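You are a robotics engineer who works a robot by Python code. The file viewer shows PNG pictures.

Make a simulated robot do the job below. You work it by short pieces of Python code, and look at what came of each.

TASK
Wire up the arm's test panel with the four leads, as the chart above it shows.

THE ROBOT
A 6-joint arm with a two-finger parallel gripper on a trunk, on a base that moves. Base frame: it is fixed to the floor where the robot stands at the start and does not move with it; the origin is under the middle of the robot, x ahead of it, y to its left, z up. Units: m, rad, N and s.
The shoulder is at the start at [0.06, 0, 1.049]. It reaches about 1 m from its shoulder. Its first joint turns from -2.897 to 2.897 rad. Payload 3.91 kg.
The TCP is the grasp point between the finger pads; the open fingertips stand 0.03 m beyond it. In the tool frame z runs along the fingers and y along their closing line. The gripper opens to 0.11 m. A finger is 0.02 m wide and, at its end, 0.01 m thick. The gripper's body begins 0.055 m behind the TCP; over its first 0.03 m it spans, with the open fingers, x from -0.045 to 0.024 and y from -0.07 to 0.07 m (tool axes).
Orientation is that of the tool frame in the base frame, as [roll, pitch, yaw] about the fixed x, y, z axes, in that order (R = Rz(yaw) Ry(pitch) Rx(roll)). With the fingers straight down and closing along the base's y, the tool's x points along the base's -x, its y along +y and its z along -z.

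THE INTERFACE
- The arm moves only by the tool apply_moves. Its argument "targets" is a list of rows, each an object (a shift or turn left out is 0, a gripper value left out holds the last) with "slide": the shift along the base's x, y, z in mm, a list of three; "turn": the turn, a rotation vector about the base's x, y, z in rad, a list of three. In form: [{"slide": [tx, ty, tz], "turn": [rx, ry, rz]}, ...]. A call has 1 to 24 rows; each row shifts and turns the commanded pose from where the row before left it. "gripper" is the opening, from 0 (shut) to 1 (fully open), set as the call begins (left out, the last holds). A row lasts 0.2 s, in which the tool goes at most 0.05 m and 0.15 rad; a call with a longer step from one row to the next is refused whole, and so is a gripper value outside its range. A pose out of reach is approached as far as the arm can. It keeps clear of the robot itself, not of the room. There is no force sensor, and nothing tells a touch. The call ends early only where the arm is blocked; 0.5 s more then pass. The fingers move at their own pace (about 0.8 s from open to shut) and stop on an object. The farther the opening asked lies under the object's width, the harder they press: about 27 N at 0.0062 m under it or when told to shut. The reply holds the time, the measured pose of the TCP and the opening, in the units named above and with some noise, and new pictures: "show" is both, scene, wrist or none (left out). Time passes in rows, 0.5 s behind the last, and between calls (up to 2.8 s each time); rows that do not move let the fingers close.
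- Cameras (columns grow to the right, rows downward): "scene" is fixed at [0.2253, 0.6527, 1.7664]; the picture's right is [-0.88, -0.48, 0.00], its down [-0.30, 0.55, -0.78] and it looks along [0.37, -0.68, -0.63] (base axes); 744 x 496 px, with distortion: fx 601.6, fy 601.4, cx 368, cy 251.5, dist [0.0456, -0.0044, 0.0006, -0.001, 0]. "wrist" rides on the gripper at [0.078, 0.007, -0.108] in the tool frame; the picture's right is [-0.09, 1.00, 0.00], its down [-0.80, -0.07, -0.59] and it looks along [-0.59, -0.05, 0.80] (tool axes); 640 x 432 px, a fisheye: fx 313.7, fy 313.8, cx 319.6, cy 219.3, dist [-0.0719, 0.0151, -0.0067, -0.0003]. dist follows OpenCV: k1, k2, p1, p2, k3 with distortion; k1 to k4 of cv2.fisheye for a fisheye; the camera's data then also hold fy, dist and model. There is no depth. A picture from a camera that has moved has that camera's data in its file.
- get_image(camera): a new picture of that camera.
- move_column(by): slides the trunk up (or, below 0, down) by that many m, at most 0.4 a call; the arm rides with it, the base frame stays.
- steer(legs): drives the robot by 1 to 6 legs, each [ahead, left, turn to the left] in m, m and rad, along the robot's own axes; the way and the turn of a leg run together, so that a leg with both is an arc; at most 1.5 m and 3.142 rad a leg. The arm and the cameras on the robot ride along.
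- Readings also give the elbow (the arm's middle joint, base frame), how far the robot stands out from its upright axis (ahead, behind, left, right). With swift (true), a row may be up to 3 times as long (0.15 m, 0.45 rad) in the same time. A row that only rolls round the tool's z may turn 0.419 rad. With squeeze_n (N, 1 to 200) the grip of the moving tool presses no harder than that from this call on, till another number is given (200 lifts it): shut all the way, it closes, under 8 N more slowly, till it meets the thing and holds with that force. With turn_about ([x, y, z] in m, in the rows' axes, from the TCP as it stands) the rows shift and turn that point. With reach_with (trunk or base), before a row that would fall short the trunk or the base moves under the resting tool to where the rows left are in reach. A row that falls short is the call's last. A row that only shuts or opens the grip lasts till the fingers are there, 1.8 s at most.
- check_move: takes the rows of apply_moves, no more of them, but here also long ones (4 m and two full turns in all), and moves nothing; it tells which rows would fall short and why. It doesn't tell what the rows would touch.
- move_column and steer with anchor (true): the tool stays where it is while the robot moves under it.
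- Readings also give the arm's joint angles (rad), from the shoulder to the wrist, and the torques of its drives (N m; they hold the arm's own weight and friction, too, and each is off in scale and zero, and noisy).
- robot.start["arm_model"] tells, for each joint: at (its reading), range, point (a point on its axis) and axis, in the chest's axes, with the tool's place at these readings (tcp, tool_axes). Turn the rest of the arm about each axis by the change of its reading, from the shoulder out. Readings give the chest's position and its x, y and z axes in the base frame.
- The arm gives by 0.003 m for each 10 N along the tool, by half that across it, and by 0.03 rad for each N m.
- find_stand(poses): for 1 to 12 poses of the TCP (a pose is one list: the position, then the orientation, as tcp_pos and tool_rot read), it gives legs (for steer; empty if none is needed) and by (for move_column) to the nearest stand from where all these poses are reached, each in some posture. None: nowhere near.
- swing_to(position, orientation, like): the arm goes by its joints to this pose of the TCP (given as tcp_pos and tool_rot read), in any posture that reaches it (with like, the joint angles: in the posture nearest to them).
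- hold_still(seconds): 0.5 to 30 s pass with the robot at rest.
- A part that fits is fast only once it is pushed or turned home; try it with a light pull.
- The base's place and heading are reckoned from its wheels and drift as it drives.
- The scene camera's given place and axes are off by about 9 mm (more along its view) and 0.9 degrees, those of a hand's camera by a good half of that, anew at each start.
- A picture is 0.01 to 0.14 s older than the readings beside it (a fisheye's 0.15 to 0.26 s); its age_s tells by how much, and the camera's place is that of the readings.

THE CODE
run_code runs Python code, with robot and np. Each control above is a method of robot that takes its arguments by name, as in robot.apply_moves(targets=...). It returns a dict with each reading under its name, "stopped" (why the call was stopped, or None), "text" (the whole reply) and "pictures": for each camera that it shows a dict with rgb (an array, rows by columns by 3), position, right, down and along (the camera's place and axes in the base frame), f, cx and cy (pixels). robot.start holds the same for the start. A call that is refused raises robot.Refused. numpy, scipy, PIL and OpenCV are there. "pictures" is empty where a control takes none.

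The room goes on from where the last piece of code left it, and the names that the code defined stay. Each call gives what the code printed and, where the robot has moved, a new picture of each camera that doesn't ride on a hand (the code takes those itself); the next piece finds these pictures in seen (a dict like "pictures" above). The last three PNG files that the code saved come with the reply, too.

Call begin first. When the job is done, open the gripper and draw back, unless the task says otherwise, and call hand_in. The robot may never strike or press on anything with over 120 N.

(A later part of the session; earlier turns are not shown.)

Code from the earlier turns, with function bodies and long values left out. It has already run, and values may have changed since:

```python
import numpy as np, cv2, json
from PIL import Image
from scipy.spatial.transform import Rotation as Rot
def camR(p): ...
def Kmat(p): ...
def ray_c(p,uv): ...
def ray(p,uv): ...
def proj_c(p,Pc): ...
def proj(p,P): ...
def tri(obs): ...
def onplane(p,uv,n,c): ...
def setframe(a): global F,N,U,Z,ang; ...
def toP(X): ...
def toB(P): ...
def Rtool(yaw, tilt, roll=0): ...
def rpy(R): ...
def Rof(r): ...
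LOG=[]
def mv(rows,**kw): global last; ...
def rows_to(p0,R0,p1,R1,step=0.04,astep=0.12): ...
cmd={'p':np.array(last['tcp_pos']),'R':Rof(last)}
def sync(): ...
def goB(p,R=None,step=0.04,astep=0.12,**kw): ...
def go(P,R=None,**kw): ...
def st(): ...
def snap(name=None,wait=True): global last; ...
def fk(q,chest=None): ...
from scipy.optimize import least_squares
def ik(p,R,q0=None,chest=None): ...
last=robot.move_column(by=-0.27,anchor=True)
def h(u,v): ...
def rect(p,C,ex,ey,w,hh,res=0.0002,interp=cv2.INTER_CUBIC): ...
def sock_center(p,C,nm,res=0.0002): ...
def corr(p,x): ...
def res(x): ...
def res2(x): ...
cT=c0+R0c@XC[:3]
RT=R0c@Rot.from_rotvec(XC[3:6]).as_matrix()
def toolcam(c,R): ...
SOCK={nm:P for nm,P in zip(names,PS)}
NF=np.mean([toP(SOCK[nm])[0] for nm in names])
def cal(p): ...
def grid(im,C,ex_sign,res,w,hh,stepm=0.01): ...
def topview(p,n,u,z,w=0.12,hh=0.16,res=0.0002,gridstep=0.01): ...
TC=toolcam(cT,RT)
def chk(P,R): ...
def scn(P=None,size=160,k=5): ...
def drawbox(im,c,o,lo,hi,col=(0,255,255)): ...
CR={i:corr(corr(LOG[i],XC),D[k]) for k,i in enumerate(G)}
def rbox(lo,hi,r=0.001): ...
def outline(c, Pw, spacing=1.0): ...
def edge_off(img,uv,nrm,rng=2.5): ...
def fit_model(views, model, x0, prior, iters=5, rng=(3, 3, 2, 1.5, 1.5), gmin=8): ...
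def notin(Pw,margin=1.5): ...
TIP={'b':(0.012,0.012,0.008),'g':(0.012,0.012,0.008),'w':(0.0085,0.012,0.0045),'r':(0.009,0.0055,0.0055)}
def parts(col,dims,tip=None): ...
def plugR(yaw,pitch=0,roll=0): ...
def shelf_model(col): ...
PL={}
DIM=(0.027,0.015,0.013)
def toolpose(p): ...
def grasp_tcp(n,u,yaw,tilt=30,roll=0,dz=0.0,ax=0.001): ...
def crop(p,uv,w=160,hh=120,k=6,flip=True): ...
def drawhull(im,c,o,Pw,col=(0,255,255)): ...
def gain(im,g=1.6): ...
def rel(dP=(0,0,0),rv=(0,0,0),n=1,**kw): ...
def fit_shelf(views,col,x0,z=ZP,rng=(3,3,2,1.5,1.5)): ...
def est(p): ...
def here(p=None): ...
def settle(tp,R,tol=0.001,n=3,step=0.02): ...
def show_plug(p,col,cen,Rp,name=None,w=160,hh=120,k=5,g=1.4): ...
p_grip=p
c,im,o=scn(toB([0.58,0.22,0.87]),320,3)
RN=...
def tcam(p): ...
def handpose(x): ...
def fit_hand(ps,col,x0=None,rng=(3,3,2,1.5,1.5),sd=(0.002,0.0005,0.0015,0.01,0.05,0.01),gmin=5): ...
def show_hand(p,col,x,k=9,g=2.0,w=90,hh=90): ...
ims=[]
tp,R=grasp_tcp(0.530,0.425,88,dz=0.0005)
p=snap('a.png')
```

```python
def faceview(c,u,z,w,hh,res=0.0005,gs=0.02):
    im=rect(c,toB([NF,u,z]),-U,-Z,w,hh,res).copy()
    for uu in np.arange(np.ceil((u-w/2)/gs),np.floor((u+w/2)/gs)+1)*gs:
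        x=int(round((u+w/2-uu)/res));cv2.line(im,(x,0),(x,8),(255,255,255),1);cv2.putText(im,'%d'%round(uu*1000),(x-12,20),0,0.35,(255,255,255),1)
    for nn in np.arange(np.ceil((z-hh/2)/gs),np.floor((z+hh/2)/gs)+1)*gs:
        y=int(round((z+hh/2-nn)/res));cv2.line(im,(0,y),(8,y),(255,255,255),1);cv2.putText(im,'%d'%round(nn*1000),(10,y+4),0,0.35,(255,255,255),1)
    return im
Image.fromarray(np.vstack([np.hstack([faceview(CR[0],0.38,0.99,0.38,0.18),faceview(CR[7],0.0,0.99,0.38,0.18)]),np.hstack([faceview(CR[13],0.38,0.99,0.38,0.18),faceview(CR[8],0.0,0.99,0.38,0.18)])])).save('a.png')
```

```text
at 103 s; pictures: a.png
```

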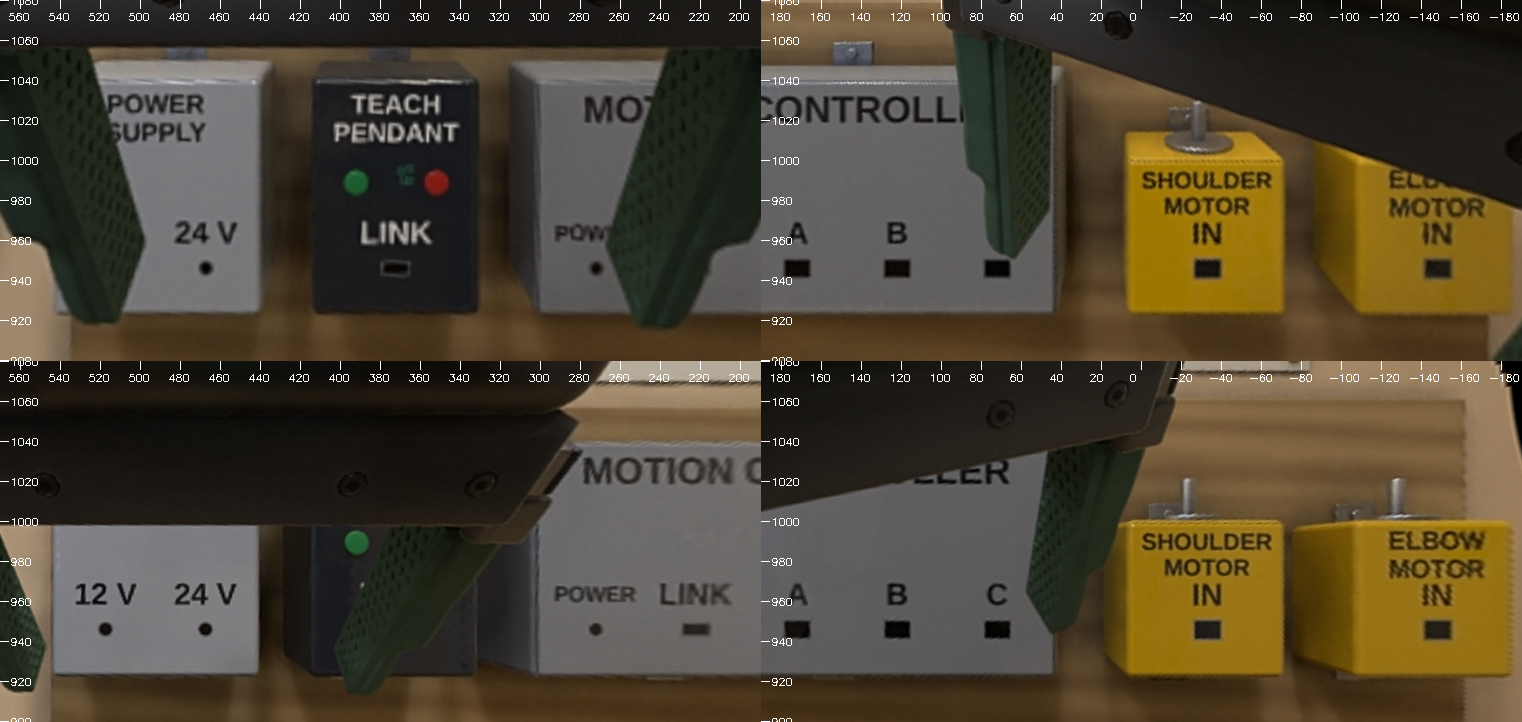

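```python
ENV={'PS':([NF,0.441,0.923],[0.72,0.545,1.04]),'TP':([NF-0.003,0.331,0.923],[0.72,0.414,1.04]),'MC':([NF,0.044,0.923],[0.72,0.301,1.04]),'SH':([NF,-0.072,0.923],[0.72,0.006,1.025]),'EL':([NF,-0.187,0.923],[0.72,-0.109,1.025]),
'back':([0.715,-0.6,0.5],[0.9,1.2,2]),'shelf':([0.489,-0.216,0.79],[0.72,0.563,0.8218]),'door':([0.0,-0.6,0],[0.9,-0.29,2]),'knob':([0.475,-0.32,1.025],[0.545,-0.235,1.095])}
def boxpts(lo,hi,st=0.006):
    g=[np.linspace(a,b,max(2,int(np.ceil((b-a)/st))+1)) for a,b in zip(lo,hi)];P=np.stack(np.meshgrid(*g,indexing='ij'),-1).reshape(-1,3)
    return P[(np.isclose(P,lo)|np.isclose(P,hi)).any(1)]
def cyl(r,z0,z1): return np.array([[r*np.cos(a),r*np.sin(a),z] for a in np.linspace(0,2*np.pi,32) for z in np.linspace(z0,z1,8)])
HB={'rail':boxpts([-0.024,-0.054,-0.078],[0.024,0.054,-0.055]),'block':boxpts([-0.026,-0.053,-0.11],[0.026,0.053,-0.078]),'sensor':boxpts([-0.045,-0.024,-0.085],[-0.02,0.024,-0.055]),'flange':cyl(0.042,-0.17,-0.11),'cam':boxpts([0.062,-0.012,-0.13],[0.098,0.022,-0.095])}
def clear(tp,R,extra={},q0=None):
    G_={k:tp+v@R.T for k,v in HB.items()}
    q,e=ik(tp,R,q0);w=tp-0.205*R[:,2]
    # wrist drum along joint 6 axis
    q2=q.copy();q2[5]+=0.01;ax=Rot.from_matrix(fk(q2)[1]@fk(q)[1].T).as_rotvec();ax/=np.linalg.norm(ax);b=np.cross(ax,R[:,2])
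    G_['wrist']=w+cyl(0.048,-0.075,0.075)@np.array([b,np.cross(ax,b),ax])
    out=[]
    for k,P in G_.items():
        P=toP(P)
        for n_,(lo,hi) in {**ENV,**extra}.items():
            d=np.maximum(np.array(lo)-P,P-np.array(hi));dist=np.linalg.norm(np.maximum(d,0),axis=1)+np.minimum(d.max(1),0)
            out.append((round(float(dist.min())*1000,1),k,n_))
    return sorted(out)[:2],round(e,4)
for t in (30,38,45):
    for yaw in (-70,-60,-50,-40,-30):
        tp,R=grasp_tcp(0.654,0.0496,yaw,t);print(t,yaw,clear(tp,R))
for t,yaw,ro in [(40,-70,15),(40,-70,-15),(45,-65,10),(45,-65,-10),(45,-70,15),(45,-70,-15)]:
    tp,R=grasp_tcp(0.654,0.0496,yaw,t,ro);print(t,yaw,ro,clear(tp,R))
```

```text
30 -70 ([(-28.4, 'block', 'MC'), (-11.8, 'sensor', 'MC')], np.float64(0.0))
30 -60 ([(-20.7, 'block', 'MC'), (-10.5, 'rail', 'MC')], np.float64(0.0))
30 -50 ([(-12.0, 'block', 'MC'), (-10.5, 'rail', 'MC')], np.float64(0.0))
30 -40 ([(-4.9, 'rail', 'MC'), (-4.3, 'sensor', 'MC')], np.float64(0.0))
30 -30 ([(-1.1, 'sensor', 'MC'), (3.2, 'rail', 'MC')], np.float64(0.0))
38 -70 ([(-22.6, 'block', 'MC'), (-7.7, 'sensor', 'MC')], np.float64(0.0))
38 -60 ([(-12.8, 'block', 'MC'), (-6.0, 'rail', 'MC')], np.float64(0.0))
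38 -50 ([(-4.4, 'block', 'MC'), (-4.1, 'rail', 'MC')], np.float64(0.0))
38 -40 ([(4.0, 'sensor', 'MC'), (4.2, 'rail', 'MC')], np.float64(0.0))
38 -30 ([(9.1, 'sensor', 'MC'), (13.7, 'rail', 'MC')], np.float64(0.0))
45 -70 ([(-16.9, 'block', 'MC'), (-10.5, 'wrist', 'MC')], np.float64(0.0))
45 -60 ([(-6.3, 'block', 'MC'), (-0.4, 'rail', 'MC')], np.float64(0.0))
45 -50 ([(3.3, 'block', 'MC'), (3.5, 'rail', 'MC')], np.float64(0.0))
45 -40 ([(12.8, 'sensor', 'MC'), (13.5, 'rail', 'MC')], np.float64(0.0))
45 -30 ([(19.0, 'sensor', 'MC'), (23.1, 'rail', 'MC')], np.float64(0.0))
40 -70 15 ([(-5.4, 'rail', 'MC'), (-0.0, 'block', 'MC')], np.float64(0.0))
40 -70 -15 ([(-29.3, 'flange', 'MC'), (-29.0, 'wrist', 'MC')], np.float64(0.0))
45 -65 10 ([(-3.9, 'rail', 'MC'), (-1.0, 'block', 'MC')], np.float64(0.0))
45 -65 -10 ([(-19.2, 'wrist', 'MC'), (-14.5, 'block', 'MC')], np.float64(0.0))
45 -70 15 ([(-3.4, 'rail', 'MC'), (1.7, 'block', 'MC')], np.float64(0.0))
45 -70 -15 ([(-29.2, 'wrist', 'MC'), (-23.1, 'flange', 'MC')], np.float64(0.0))
at 103 s; pictures: none, as the robot has not moved
```

```python
def apex_tcp(n,u,yaw,tilt,fa=0.0,dz=0.0):
    R=Rtool(yaw,tilt);f=np.cos(np.radians(yaw))*N+np.sin(np.radians(yaw))*U
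    return toB([n,u,0.8218+0.0015+dz])+fa*f-R@np.array([0.01,0,0.03]),R
tp,R=apex_tcp(0.6544,0.462,43,45,-0.001)
for b in (0,0.01,0.02,0.04,0.07): print(b,clear(tp-b*R[:,2],R))
here();goB(tp-0.10*R[:,2]+[0,0,0.03],R,gripper=0.39);here()
goB(tp-0.03*R[:,2],R,step=0.02);here();p=settle(tp-0.012*R[:,2],R,step=0.01,n=2);st()
x=PL['wL'];show_plug(p,'w',toB(x[:3]),plugR(x[3]),'b.png',200,140,5)
c,im,o=scn(toB([0.64,0.44,0.9]),160,5);Image.fromarray(im).save('a.png')
```

```text
0 ([(4.6, 'rail', 'TP'), (5.7, 'block', 'TP')], np.float64(0.0))
0.01 ([(5.0, 'rail', 'TP'), (10.9, 'block', 'TP')], np.float64(0.0))
0.02 ([(4.8, 'rail', 'TP'), (15.2, 'sensor', 'TP')], np.float64(0.0))
0.04 ([(14.9, 'rail', 'TP'), (24.5, 'sensor', 'TP')], np.float64(0.0))
0.07 ([(30.4, 'rail', 'TP'), (40.0, 'sensor', 'TP')], np.float64(0.0))
settle err [-0.4  1.3 -1. ] 2
t 110.6 tcpP [0.6374 0.4464 0.8593] err mm [ 0.7 -0.8  0.2] rot err [ 0.001 -0.002 -0.   ] gap 0.043 q [-0.026, 0.393, 0.0, 1.51, 0.478, 0.531, -0.665]
at 111 s; pictures: scene, b.png, a.png
```

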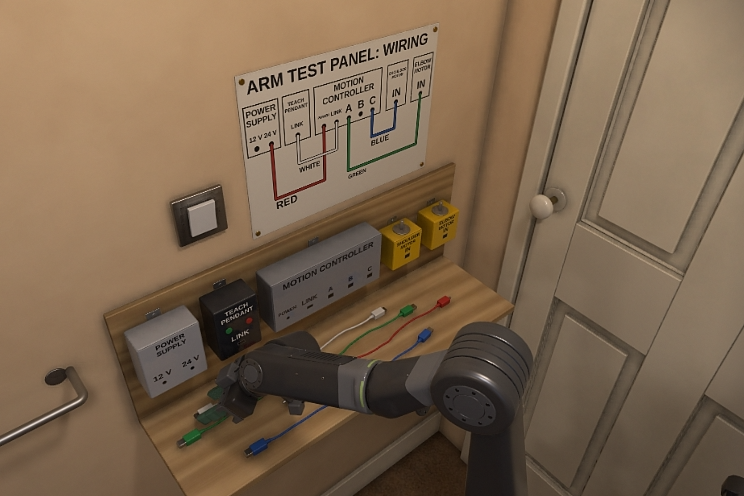

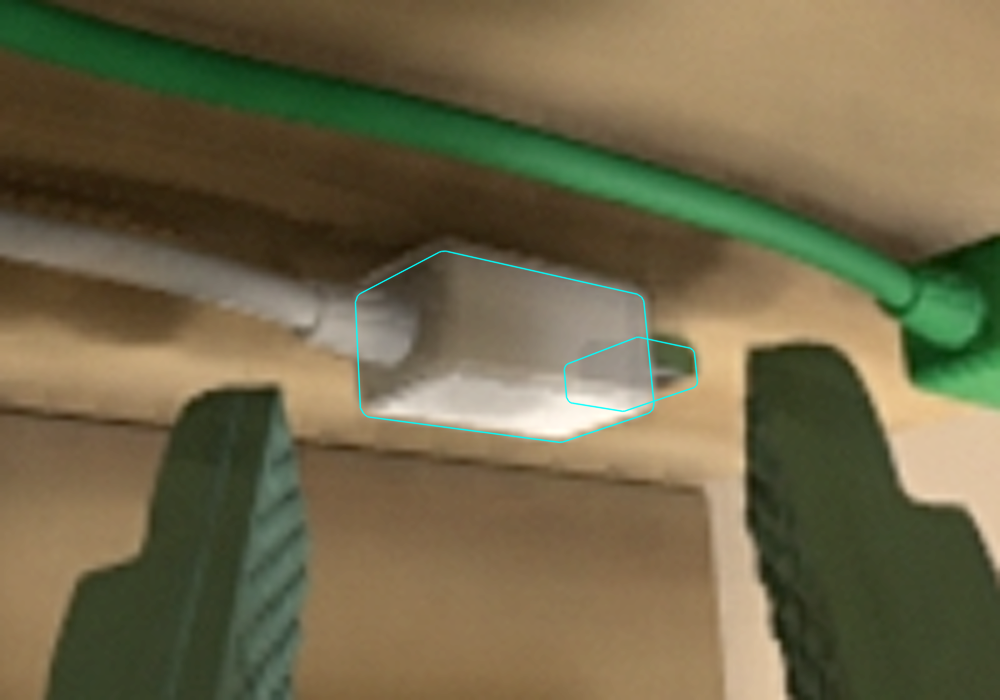

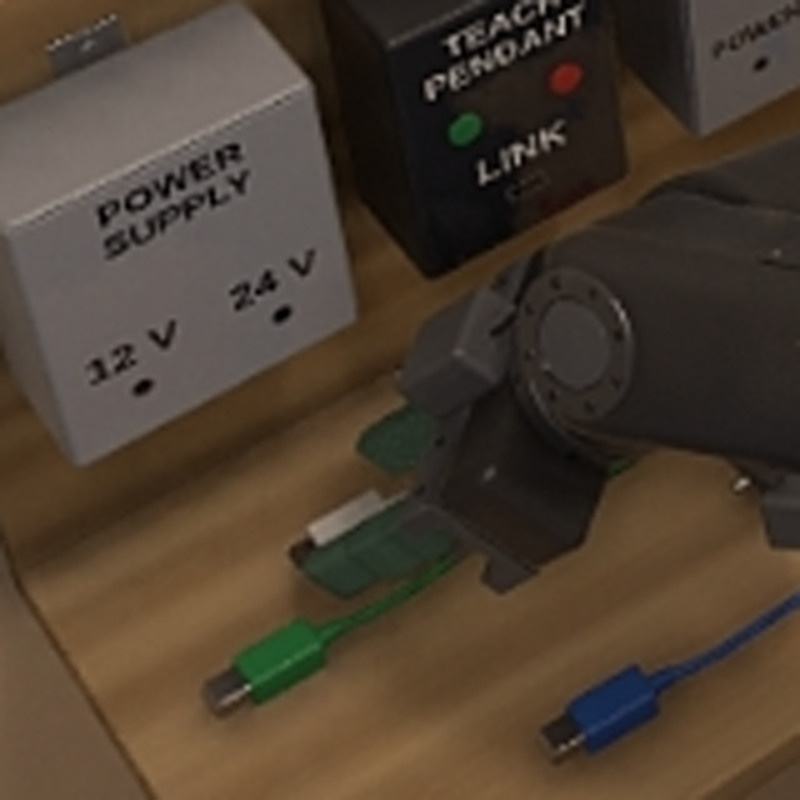

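```python
p=settle(tp,R,step=0.005,n=1)
i1=show_plug(p,'w',toB(x[:3]),plugR(x[3]),None,160,120,5)
rel(n=8,gripper=0.0,squeeze_n=10);p=snap();st()
i2=show_plug(p,'w',toB(x[:3]),plugR(x[3]),None,160,120,5)
Image.fromarray(np.hstack([i1,i2])).save('a.png')
```

```text
settle err [-0.4 -1.2  0.7] 1
t 116.1 tcpP [0.645  0.4502 0.8523] err mm [ 2.1 -0.3 -0. ] rot err [-0.004 -0.004  0.008] gap 0.0157 q [-0.021, 0.421, 0.0, 1.492, 0.504, 0.531, -0.696]
at 116 s; pictures: scene, a.png
```

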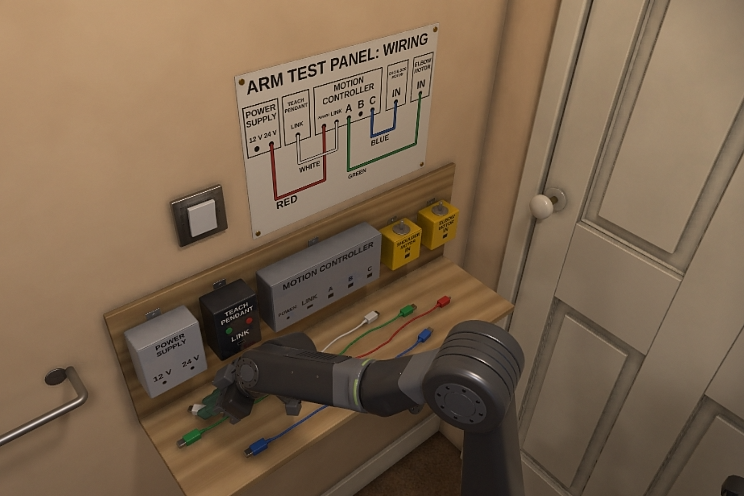

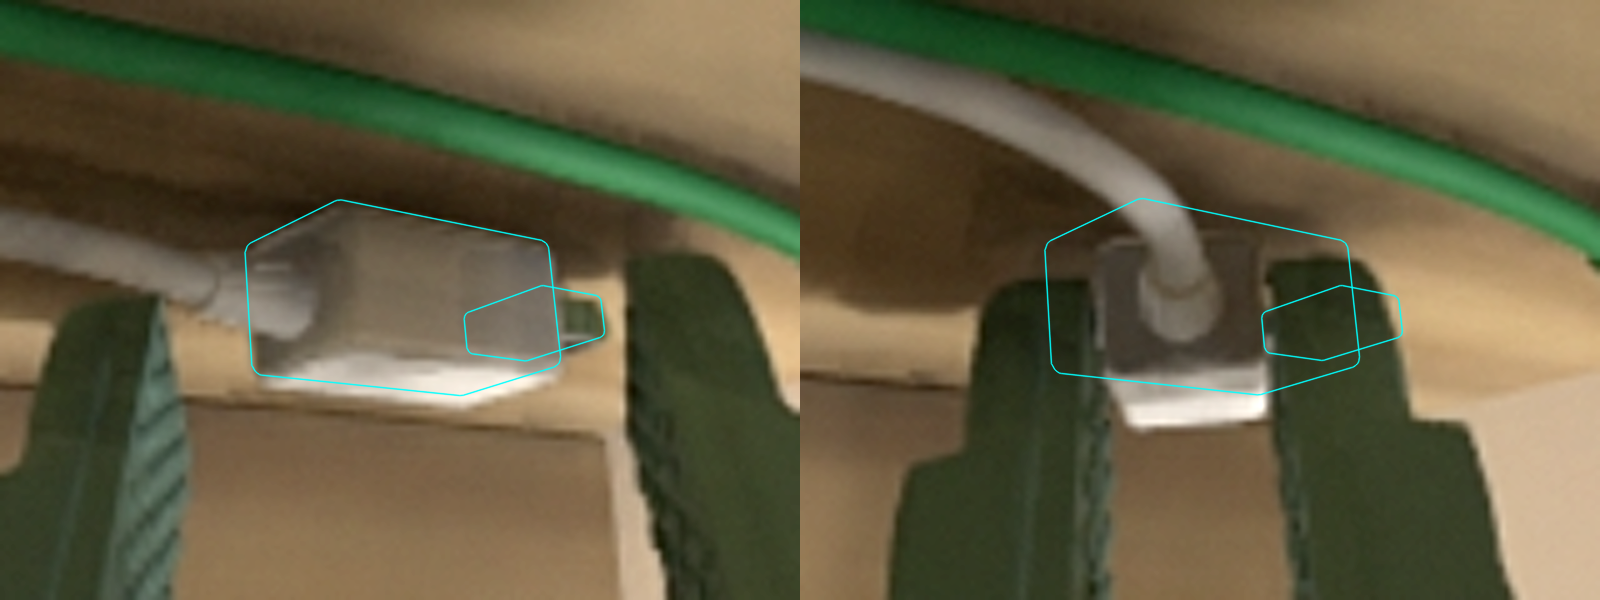

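```python
p_g0=p
rel(n=4,gripper=0.0,squeeze_n=200);p_g1=here();st()
goB(cmd['p']-0.045*cmd['R'][:,2],step=0.008)
print(clear(toB([0.59,0.40,0.93]),Rtool(20,45)))
go([0.585,0.40,0.93],Rtool(20,45),step=0.015,astep=0.08)
go([0.585,0.372,0.965],Rtool(0,45),step=0.015,astep=0.08);p=here();st()
Image.fromarray(p['rgb']).resize((1280,864),Image.BICUBIC).save('a.png')
Image.fromarray(np.hstack([gain(crop(q,(329,190),70,70,8)[0],1.5) for q in (p_g0,p_g1,p)])).save('b.png')
```

```text
t 117.6 tcpP [0.6449 0.4503 0.8522] err mm [ 0.9 -0.4  0.2] rot err [-0.     0.001  0.   ] gap 0.0151 q [-0.023, 0.419, 0.0, 1.496, 0.501, 0.525, -0.688]
([(66.8, 'sensor', 'TP'), (70.4, 'rail', 'TP')], np.float64(0.0))
t 123.4 tcpP [0.5848 0.3732 0.9642] err mm [-0.4  1.1  0.1] rot err [-0.001  0.    -0.001] gap 0.0151 q [-0.175, 0.141, 0.0, 1.689, -0.616, 0.709, 0.913]
at 123 s; pictures: scene, a.png, b.png
```

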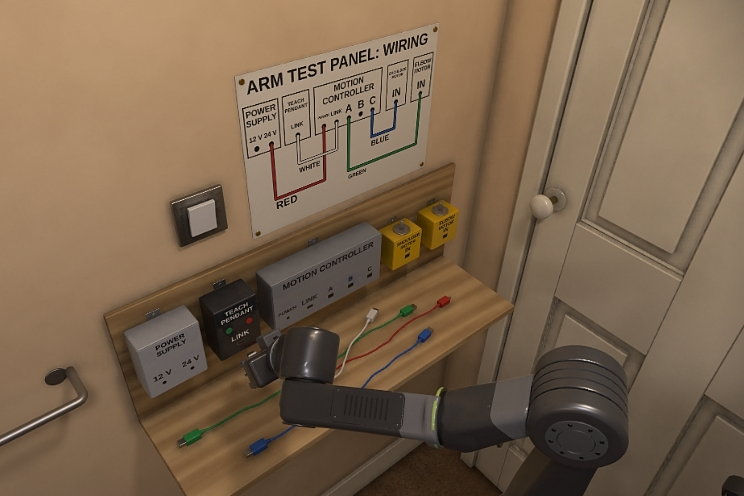

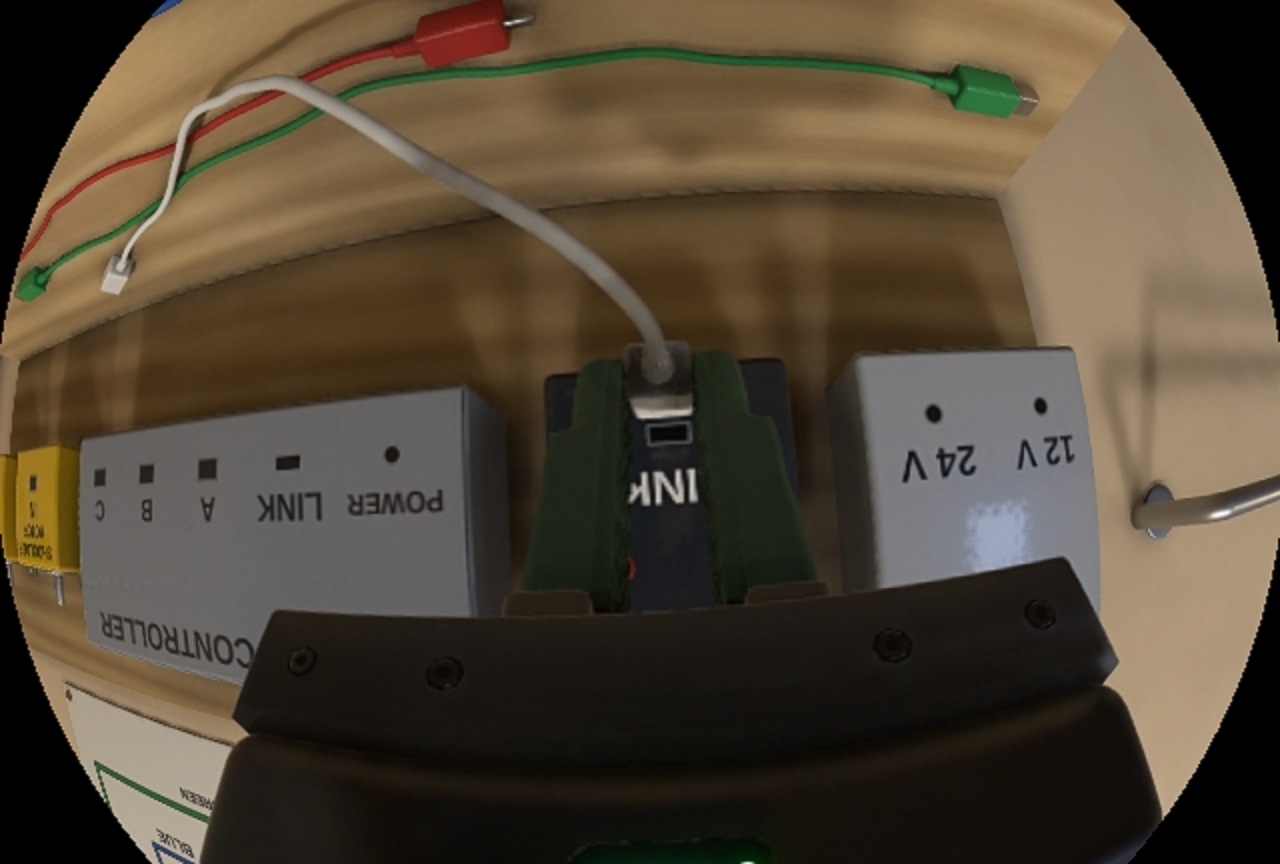

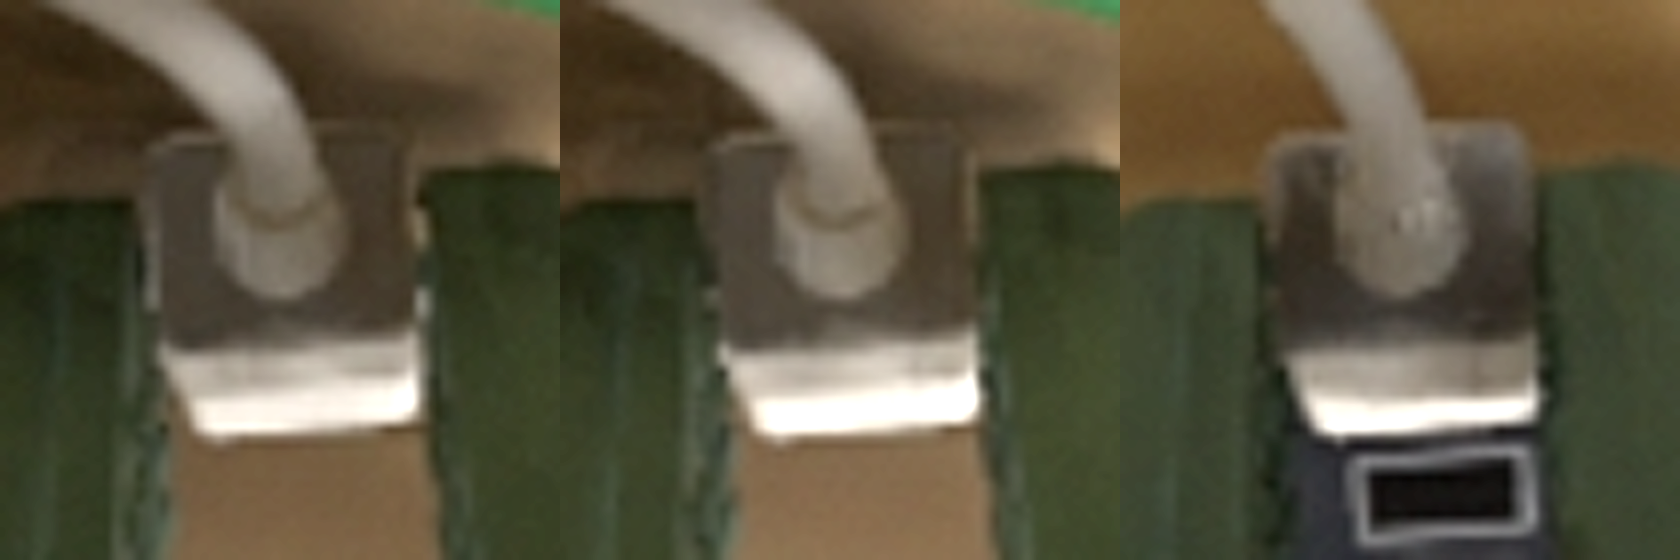

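```python
# reference patches on the panel face (centre u, z, w, h)
su={k:toP(v)[1] for k,v in SOCK.items()};ZS=0.9459
PAT=[]
best={'12':13,'24':13,'TL':1,'PW':2,'CL':3,'A':3,'B':3,'C':4,'SH':5,'EL':6}
for k,i in best.items():
    PAT.append((k,su[k],ZS,0.020,0.014,i))
    PAT.append((k+'t',su[k],0.9635,{'A':0.018,'B':0.018,'C':0.018,'SH':0.02,'EL':0.02}.get(k,0.038),0.016,i))
PAT+=[('redled',0.352,0.989,0.018,0.018,10),('grnled',0.392,0.989,0.018,0.018,10),('SHm',su['SH'],0.983,0.05,0.024,8),('ELm',su['EL'],0.983,0.05,0.024,6)]
def gray(im): return cv2.GaussianBlur(im[...,:2].astype(np.float32).mean(2),(0,0),1.0)
REF={k:gray(rect(CR[i],toB([NF,u,z]),-U,-Z,w,hh,0.0002)) for k,u,z,w,hh,i in PAT}
PAT=[q for q in PAT if 'led' not in q[0]]
def locate(p,verbose=False,skip=()):
    c=cal(p);x=np.zeros(6)
    for it,srch in enumerate((0.004,0.0016)):
        cc=corr(c,x);P=[];uv=[];wt=[];nm=[]
        for k,u,z,w,hh,i in PAT:
            if k in skip: continue
            C=toB([NF,u,z]);d=C-cc['position'];q=proj(cc,C)[0];cs=(d@N)/np.linalg.norm(d)
            if cs<0.55 or not(25<q[0]<615 and 10<q[1]<300) or np.hypot(q[0]-320,q[1]-219)>295: continue
            g=gray(rect(cc,C,-U,-Z,w+2*srch,hh+2*srch,0.0002));m=cv2.matchTemplate(g,REF[k],cv2.TM_CCOEFF_NORMED)
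            y,xx=np.unravel_index(m.argmax(),m.shape)
            if m.max()<0.88 or y in(0,m.shape[0]-1) or xx in(0,m.shape[1]-1): continue
            dx=0.5*(m[y,xx-1]-m[y,xx+1])/(m[y,xx-1]-2*m[y,xx]+m[y,xx+1]);dy=0.5*(m[y-1,xx]-m[y+1,xx])/(m[y-1,xx]-2*m[y,xx]+m[y+1,xx])
            C2=C-U*((xx+dx)*0.0002-srch)-Z*((y+dy)*0.0002-srch)
            P.append(C);uv.append(proj(cc,C2)[0]);nm.append(k)
        if len(P)==0: print('locate: no marks');return c,0,9
        P=np.array(P);uv=np.array(uv)
        o=least_squares(lambda x:np.r_[(proj(corr(c,x),P)-uv).ravel()/0.12,x[:3]/0.001,x[3:]/0.003],x,x_scale=0.001,loss='soft_l1',f_scale=2);x=o.x
    rms=o.fun[:-6].std()*0.12
    if verbose: print(nm,np.round(x*1000,1),round(rms,2))
    return corr(c,x),len(P),rms
for q in (LOG[18],p): locate(q,True)
def RNt(t):
    t=np.radians(t);return np.array([[-np.cos(t),0,-np.sin(t)],[0,1,0],[np.sin(t),0,-np.cos(t)]])
TILT=45
def handpose(x): return np.array([0,0,0.03])+RNt(TILT)@x[:3],RNt(TILT)@Rot.from_euler('ZYX',x[3:6]).as_matrix()
def hand_edges(col):
    L,W,H=DIM;l,w,hh=L/2,W/2,H/2;r=0.001
    ve=np.arctan2(*( (RNt(TILT).T@(cT-np.array([0,0,0.03])))[[2,0]]*[1,-1] ))  # view elevation
    s_,c_=np.sin(ve),np.cos(ve);E=[]
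    for y in np.r_[np.linspace(-0.006,-0.0042,4),np.linspace(0.0042,0.006,4)]: E.append(([-l+r-r*s_,y,-hh+r-r*c_],[0,1,0],'rb'))
    for y in np.linspace(-0.0055,0.0055,12):
        E.append(([-l+0.3*r,y,hh-0.3*r],[0,1,0],'rt'));E.append(([l-r+r*s_,y,hh-r+r*c_],[0,1,0],'ft'))
    for sg in(-1,1):
        for z in np.linspace(-0.005,0.005,8): E.append(([-l+r,sg*w,z],[0,0,1],'sr'))
        for xx in np.linspace(-0.006,0.011,6): E.append(([xx,sg*w,hh-r],[1,0,0],'st'))
    return np.array([e[0] for e in E]),np.array([e[1] for e in E],float),np.array([e[2] for e in E])
def fit_hand(ps,col,xp,sd=(0.0015,0.0005,0.002,0.01,0.03,0.01),rng=(3,2,1.5,1.5),wts={'rb':1,'rt':0.5,'ft':1,'sr':0.5,'st':0.5},x0=None):
    P,T,lab=hand_edges(col);xp=np.array(xp,float);x=xp.copy() if x0 is None else np.array(x0);w=np.array([wts[k] for k in lab])
    img=np.mean([q['rgb'].astype(np.float32) for q in ps],0);img=cv2.GaussianBlur(img,(0,0),0.5)
    def pr(x,P):
        c,R=handpose(x);return proj(TC,c+P@R.T)
    for rg in rng:
        uv=pr(x,P);d=pr(x,P+T*1e-4)-uv;d/=np.linalg.norm(d,axis=1)[:,None];nr=np.c_[d[:,1],-d[:,0]]
        off,g=edge_off(img,uv,nr,rg);tg=uv+off[:,None]*nr;ww=w*np.clip(g/10,0,1)
        o=least_squares(lambda x:np.r_[ww*((pr(x,P)-tg)*nr).sum(1),0.6*(x-xp)/np.array(sd)],x,loss='cauchy',f_scale=0.4,x_scale=0.001);x=o.x
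    e=((pr(x,P)-tg)*nr).sum(1)
    print('hand mm',np.round(x[:3]*1000,2),'deg(yaw,pitch,roll)',np.round(np.degrees(x[3:]),1),{str(k):round(float(np.median(e[lab==k])),2) for k in wts})
    return x,tg
def show_hand(p,col,x,tg=None,k=10,g=1.5,w=70,hh=70):
    c,R=handpose(x);im,o=crop(p,proj(TC,c)[0],w,hh,k);im=gain(im,g)
    for q in parts(col,DIM)[:2]: drawhull(im,TC,o,c+q@R.T)
    if tg is not None:
        for q in (tg-o[:2]+0.5)*k-0.5: cv2.circle(im,(int(q[0]),int(q[1])),2,(255,0,0),-1)
    return im
xp=[0.001,-0.0006,-0.002,0,0,0]
ims=[]
for q in (p_g1,p):
    xh,tg=fit_hand([q],'w',xp);ims.append(show_hand(q,'w',xh,tg))
Image.fromarray(np.hstack(ims)).save('a.png')
t_,R_=est(p_g1);c_,Rp_=handpose(xh);print('plug z when gripped',toP(t_+R_@c_))
```

```text
['TLt', 'PW', 'PWt', 'CL', 'CLt', 'B', 'Bt', 'SH', 'SHt', 'EL', 'ELt', 'ELm'] [ 0.7 -0.8 -0.2 -1.8  0.5  1. ] 0.07
['12', '12t', '24', '24t', 'PW', 'PWt', 'CL', 'CLt', 'A', 'At', 'B', 'Bt', 'C', 'Ct'] [ 1.6 -0.7 -0.7 -2.8 -0.7  0.1] 0.08
hand mm [-2.32 -0.7   0.07] deg(yaw,pitch,roll) [-0.1  1.1  0.2] {'rb': -0.21, 'rt': 0.27, 'ft': -0.02, 'sr': -0.23, 'st': 0.2}
hand mm [-3.09 -0.85  0.19] deg(yaw,pitch,roll) [0.2 1.2 0.9] {'rb': -0.12, 'rt': 0.24, 'ft': -0.02, 'sr': 0.08, 'st': -0.19}
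plug z when gripped [0.6579 0.4625 0.831 ]
at 123 s; pictures: a.png
```

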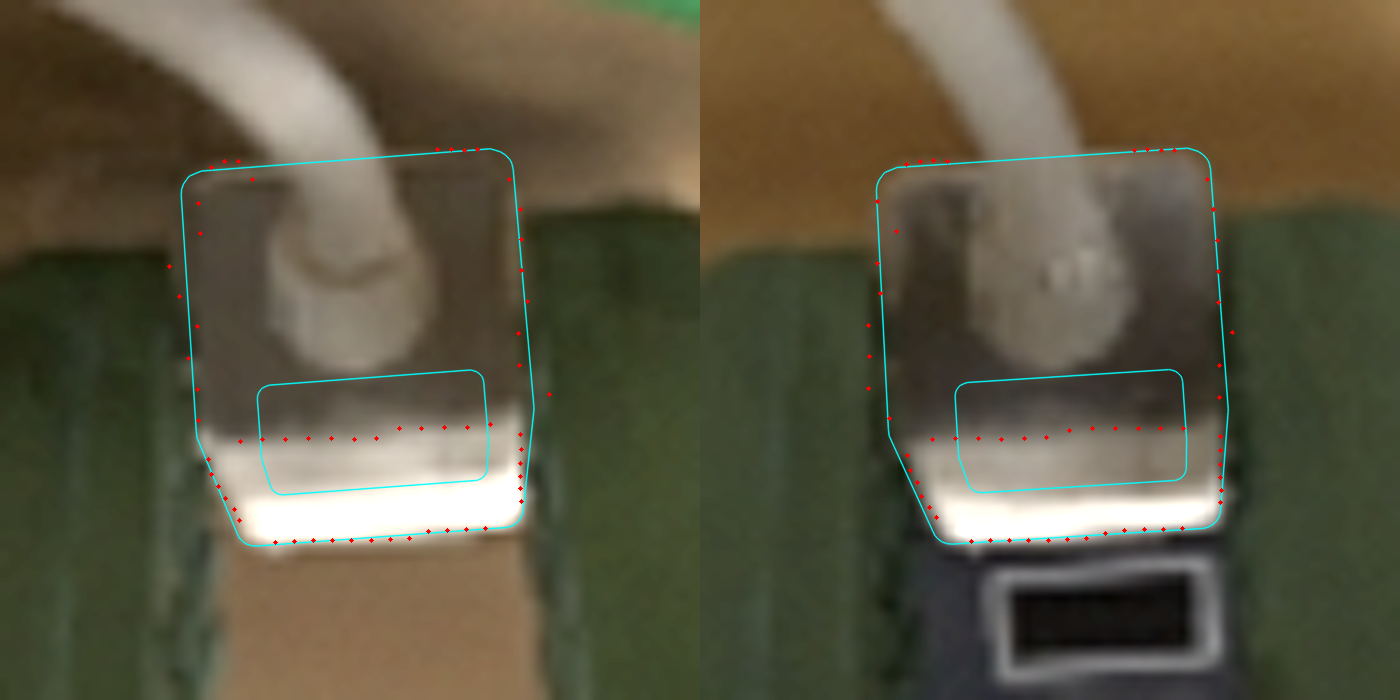

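```python
HAND={}
def sethand(col,x):
    HAND['col']=col;HAND['x']=np.array(x)
def tipstate(p,sock):
    c,nm,rms=locate(p);Rt=camR(c)@RT.T;t=c['position']-Rt@cT
    pc,Rp=handpose(HAND['x']);Rw=Rt@Rp;tip=t+Rt@pc+Rw[:,0]*(DIM[0]/2+TIP[HAND['col']][0])
    e=toP(tip)-np.array([NF,su[sock],ZS]);rv=toP(Rot.from_matrix(Rw@F.T).as_rotvec())
    cmd['p'],cmd['R']=t,Rt
    return e,rv,tip-t,nm,rms
def look(sock,pr=True):
    global pl
    pl=snap();e,rv,lever,nm,rms=tipstate(pl,sock)
    if pr: print('tip n,u,z mm',np.round(e*1000,2),'rot deg',np.round(np.degrees(rv),2),'marks',nm,round(rms,2),'gap',last['finger_gap'],'tq',last['joint torques'])
    return e,rv,lever
def step(d,rv=np.zeros(3),lever=np.zeros(3),n=None):
    # shift of the tip by d (panel axes) and turn rv about the tip
    dt=np.array(d)-toP(Rot.from_rotvec(toB(rv)).apply(lever)-lever)
    if n is None: n=max(1,int(np.ceil(np.linalg.norm(dt)/0.004)))
    return rel(dt,rv,n)
def approach(sock,offs,g=1.0):
    e,rv,lever=look(sock)
    for i,o_ in enumerate(offs):
        d=np.array([o_,0,0])-e;d[1:]*=g
        step(d,-rv*(1 if i<2 else 0),lever);e,rv,lever=look(sock)
    return e,rv,lever
sethand('w',[-0.002,-0.0007,0.0,0,np.radians(1.0),np.radians(0.3)])
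approach('TL',[-0.022,-0.016,-0.012,-0.009,-0.0065,-0.0045])
def show_sock(p,sock,k=8,w=110,hh=90,g=1.6):
    c,_,_=locate(p);pc,R=handpose(HAND['x']);im,o=crop(p,proj(TC,pc)[0]+[0,8],w,hh,k);im=gain(im,g)
    for q in parts(HAND['col'],DIM)[:2]: drawhull(im,TC,o,pc+q@R.T)
    tl,tw,th=TIP[HAND['col']];drawhull(im,c,o,toB([[NF,su[sock]+a*tw/2,ZS+b*th/2] for a in(-1,1) for b in(-1,1)]),(255,0,255))
    return im
c,im,o=scn(SOCK['TL'],90,8)
Image.fromarray(np.hstack([show_sock(pl,'TL'),gain(im,1.5)])).save('a.png')
```

```text
tip n,u,z mm [-35.25  -0.22  -3.53] rot deg [ 0.23  0.96 -0.15] marks 14 0.08 gap 0.0151 tq [0.4, -10.89, -0.07, -8.86, -1.12, -0.51, -0.02]
tip n,u,z mm [-21.75  -1.07  -0.4 ] rot deg [ 0.28  0.23 -0.11] marks 12 0.08 gap 0.0151 tq [0.05, -11.48, -0.35, -8.97, -1.11, -0.48, 0.0]
tip n,u,z mm [-16.75   0.2    0.99] rot deg [-0.05  0.02  0.38] marks 12 0.08 gap 0.0151 tq [0.03, -11.58, -0.22, -8.92, -1.12, -0.51, 0.0]
tip n,u,z mm [-11.34   0.37  -0.  ] rot deg [-0.05 -0.1   0.41] marks 12 0.08 gap 0.0151 tq [0.09, -12.56, -0.17, -8.69, -1.11, -0.51, 0.0]
tip n,u,z mm [-9.69  0.22 -0.02] rot deg [-0.05 -0.    0.4 ] marks 12 0.08 gap 0.0151 tq [0.26, -12.13, -0.24, -8.88, -1.1, -0.5, 0.02]
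tip n,u,z mm [-7.64 -0.04  0.68] rot deg [-0.09  0.04  0.35] marks 12 0.09 gap 0.015 tq [0.21, -11.15, -0.2, -9.21, -1.2, -0.85, -0.03]
tip n,u,z mm [-6.17 -0.05  0.68] rot deg [-0.05 -0.1   0.42] marks 12 0.07 gap 0.015 tq [1.01, -10.12, -0.19, -9.08, -1.23, -0.83, 0.01]
at 132 s; pictures: scene, a.png
```

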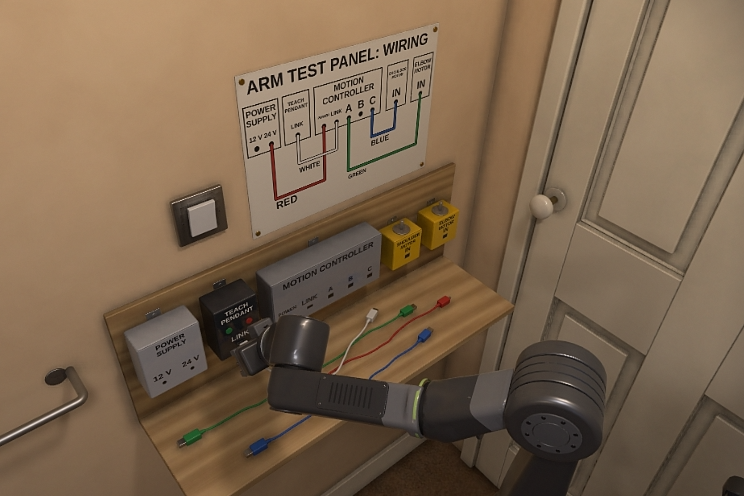

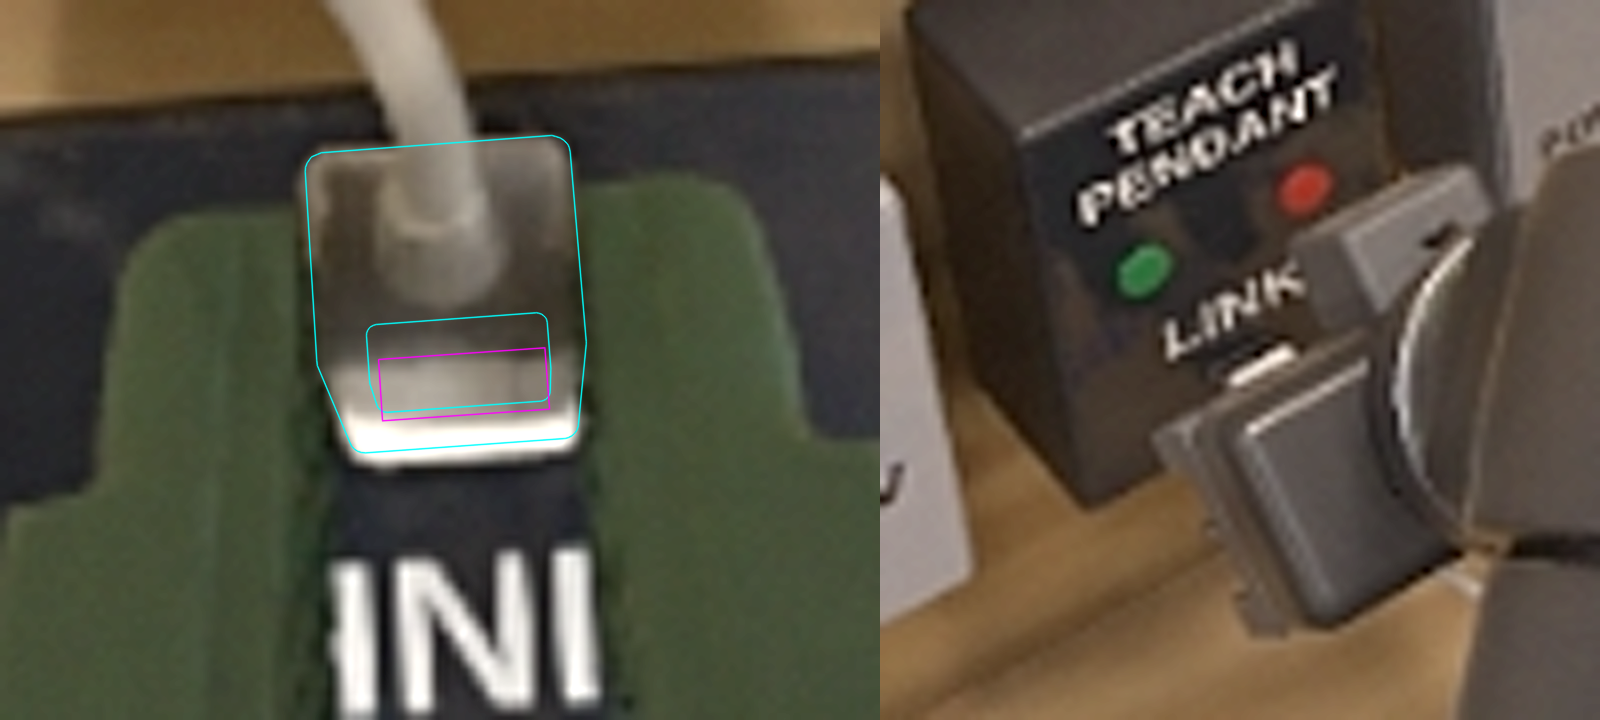

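```python
ims=[]
for q in LOG[-7:]:
    xh,tg=fit_hand([q],'w',HAND['x']);ims.append(show_hand(q,'w',HAND['x'],None,k=6,w=60,hh=70))
Image.fromarray(np.vstack([np.hstack(ims[:4]),np.hstack(ims[3:])])).save('a.png')
for q in LOG[-7:]: print(ik(q['tcp'],q['Rt'])[0])
```

```text
hand mm [-2.77 -0.85  0.12] deg(yaw,pitch,roll) [0.1 1.2 0.6] {'rb': -0.12, 'rt': 0.26, 'ft': 0.01, 'sr': 0.1, 'st': -0.17}
hand mm [-2.92 -0.85  0.17] deg(yaw,pitch,roll) [0.1 1.1 0.5] {'rb': -0.21, 'rt': 0.26, 'ft': 0.01, 'sr': 0.13, 'st': -0.2}
hand mm [-3.04 -0.81  0.2 ] deg(yaw,pitch,roll) [0.1 1.1 0.6] {'rb': -0.15, 'rt': 0.26, 'ft': 0.01, 'sr': 0.04, 'st': -0.13}
hand mm [-2.94 -0.85  0.19] deg(yaw,pitch,roll) [0.1 1.1 0.5] {'rb': -0.14, 'rt': 0.24, 'ft': 0.01, 'sr': 0.07, 'st': -0.17}
hand mm [-2.75 -0.85  0.16] deg(yaw,pitch,roll) [0.1 1.  0.6] {'rb': -0.19, 'rt': 0.26, 'ft': 0.02, 'sr': 0.15, 'st': -0.18}
hand mm [-3.13 -0.86  0.62] deg(yaw,pitch,roll) [ 0.1 -0.8  0.4] {'rb': -0.21, 'rt': 0.24, 'ft': 0.09, 'sr': 0.14, 'st': -0.1}
hand mm [-3.13 -0.87  0.62] deg(yaw,pitch,roll) [ 0.1 -0.8  0.3] {'rb': -0.14, 'rt': 0.25, 'ft': 0.08, 'sr': 0.13, 'st': -0.11}
[-0.1788  0.1407  0.      1.6888 -0.6197  0.7133  0.9164]
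[-0.1557  0.1631  0.      1.6637 -0.6126  0.6933  0.8938]
[-0.156   0.1723  0.      1.6565 -0.6208  0.6842  0.8899]
[-0.1451  0.1812  0.      1.6474 -0.6129  0.6782  0.8761]
[-0.144   0.1876  0.      1.6393 -0.6108  0.679   0.8731]
[-0.1405  0.19    0.      1.6317 -0.6035  0.6851  0.8644]
[-0.1402  0.196   0.      1.6249 -0.6027  0.6824  0.862 ]
at 132 s; pictures: a.png
```

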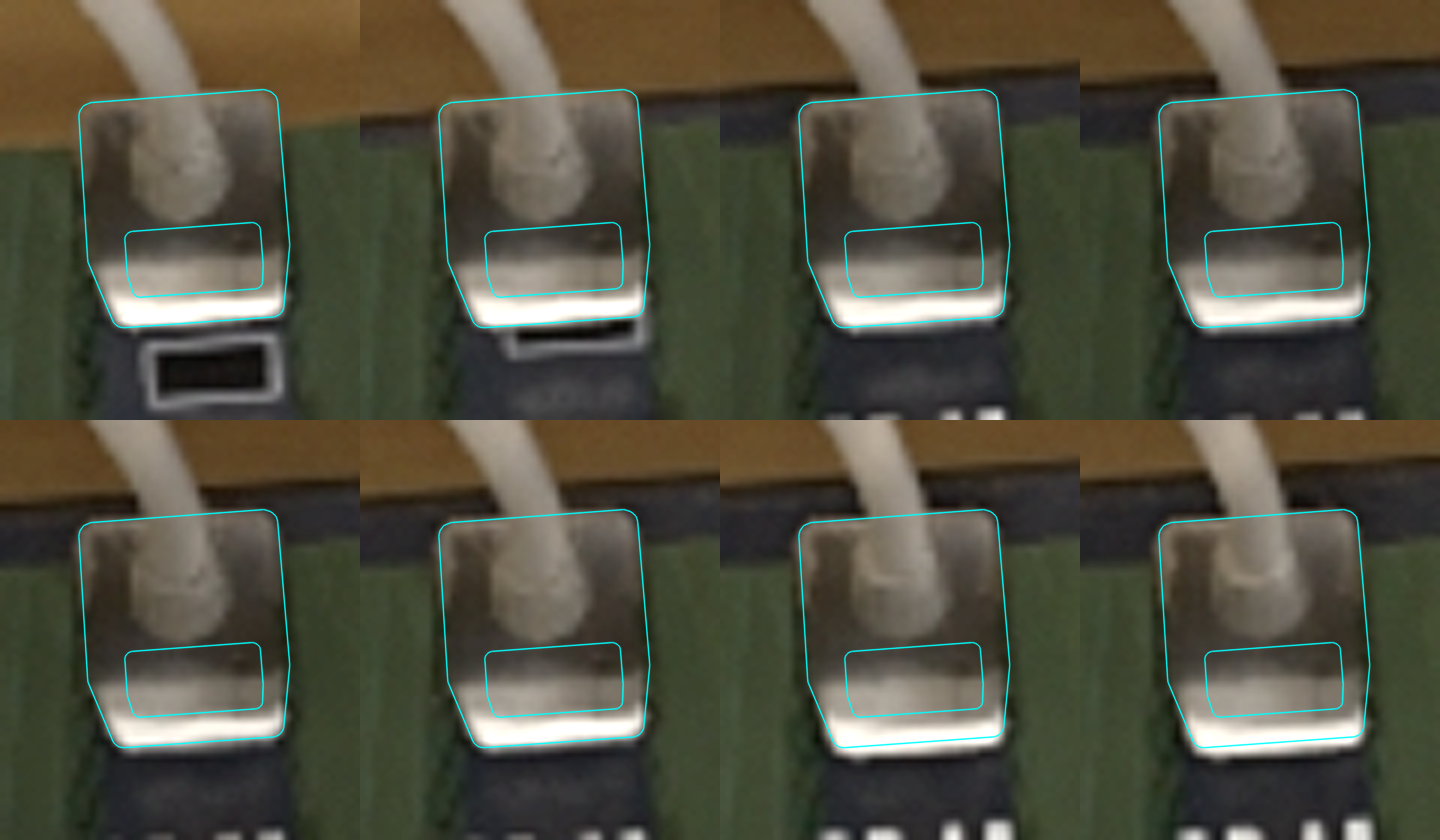

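```python
def scn_avg(n=4):
    cs=[scn() for i in range(n)];c=dict(cs[-1]);c['rgb']=np.mean([q['rgb'] for q in cs],0).astype(np.uint8);return c
def scn_show(c,P,hulls,size=50,k=16,g=1.6):
    u,v=proj(c,P)[0];u=int(u)-size//2;v=int(v)-size//2
    im=gain(cv2.resize(c['rgb'][v:v+size,u:u+size],None,fx=k,fy=k,interpolation=cv2.INTER_CUBIC),g)
    for Pw,col in hulls: drawhull(im,c,(u,v,k),Pw,col)
    return im
xh,tg=fit_hand([pl],'w',HAND['x'])
e,rv,lever=look('TL');pc,Rp=handpose(xh);t_,R_=cmd['p'],cmd['R']
c=scn_avg()
hl=[(t_+(pc+q@Rp.T)@R_.T,(0,255,255)) for q in parts('w',DIM)[:2]]
hl+=[(toB([[NF,su['TL']+a*0.0065,ZS+b*0.0025] for a in(-1,1) for b in(-1,1)]),(255,0,255))]
hl+=[(toB([[NF,uu+0.006*np.cos(a),0.989+0.006*np.sin(a)] for a in np.linspace(0,6,12)]),(255,0,255)) for uu in (0.352,0.392)]
hl+=[(t_+HB['sensor']@R_.T,(255,255,0)),(t_+HB['rail']@R_.T,(255,255,0))]
Image.fromarray(np.hstack([scn_show(c,SOCK['TL']+[0,0,0.01],hl,70,12),scn_show(c,SOCK['TL']+[0,0,0.01],[],70,12)])).save('a.png')
print(clear(t_,R_))
```

```text
hand mm [-3.13 -0.87  0.62] deg(yaw,pitch,roll) [ 0.1 -0.8  0.3] {'rb': -0.14, 'rt': 0.25, 'ft': 0.08, 'sr': 0.13, 'st': -0.11}
tip n,u,z mm [-6.17 -0.04  0.67] rot deg [-0.04 -0.08  0.42] marks 12 0.07 gap 0.015 tq [1.12, -10.29, -0.21, -9.27, -1.25, -0.83, 0.02]
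([(53.0, 'sensor', 'TP'), (67.5, 'rail', 'TP')], np.float64(0.0))
at 132 s; pictures: scene, a.png
```

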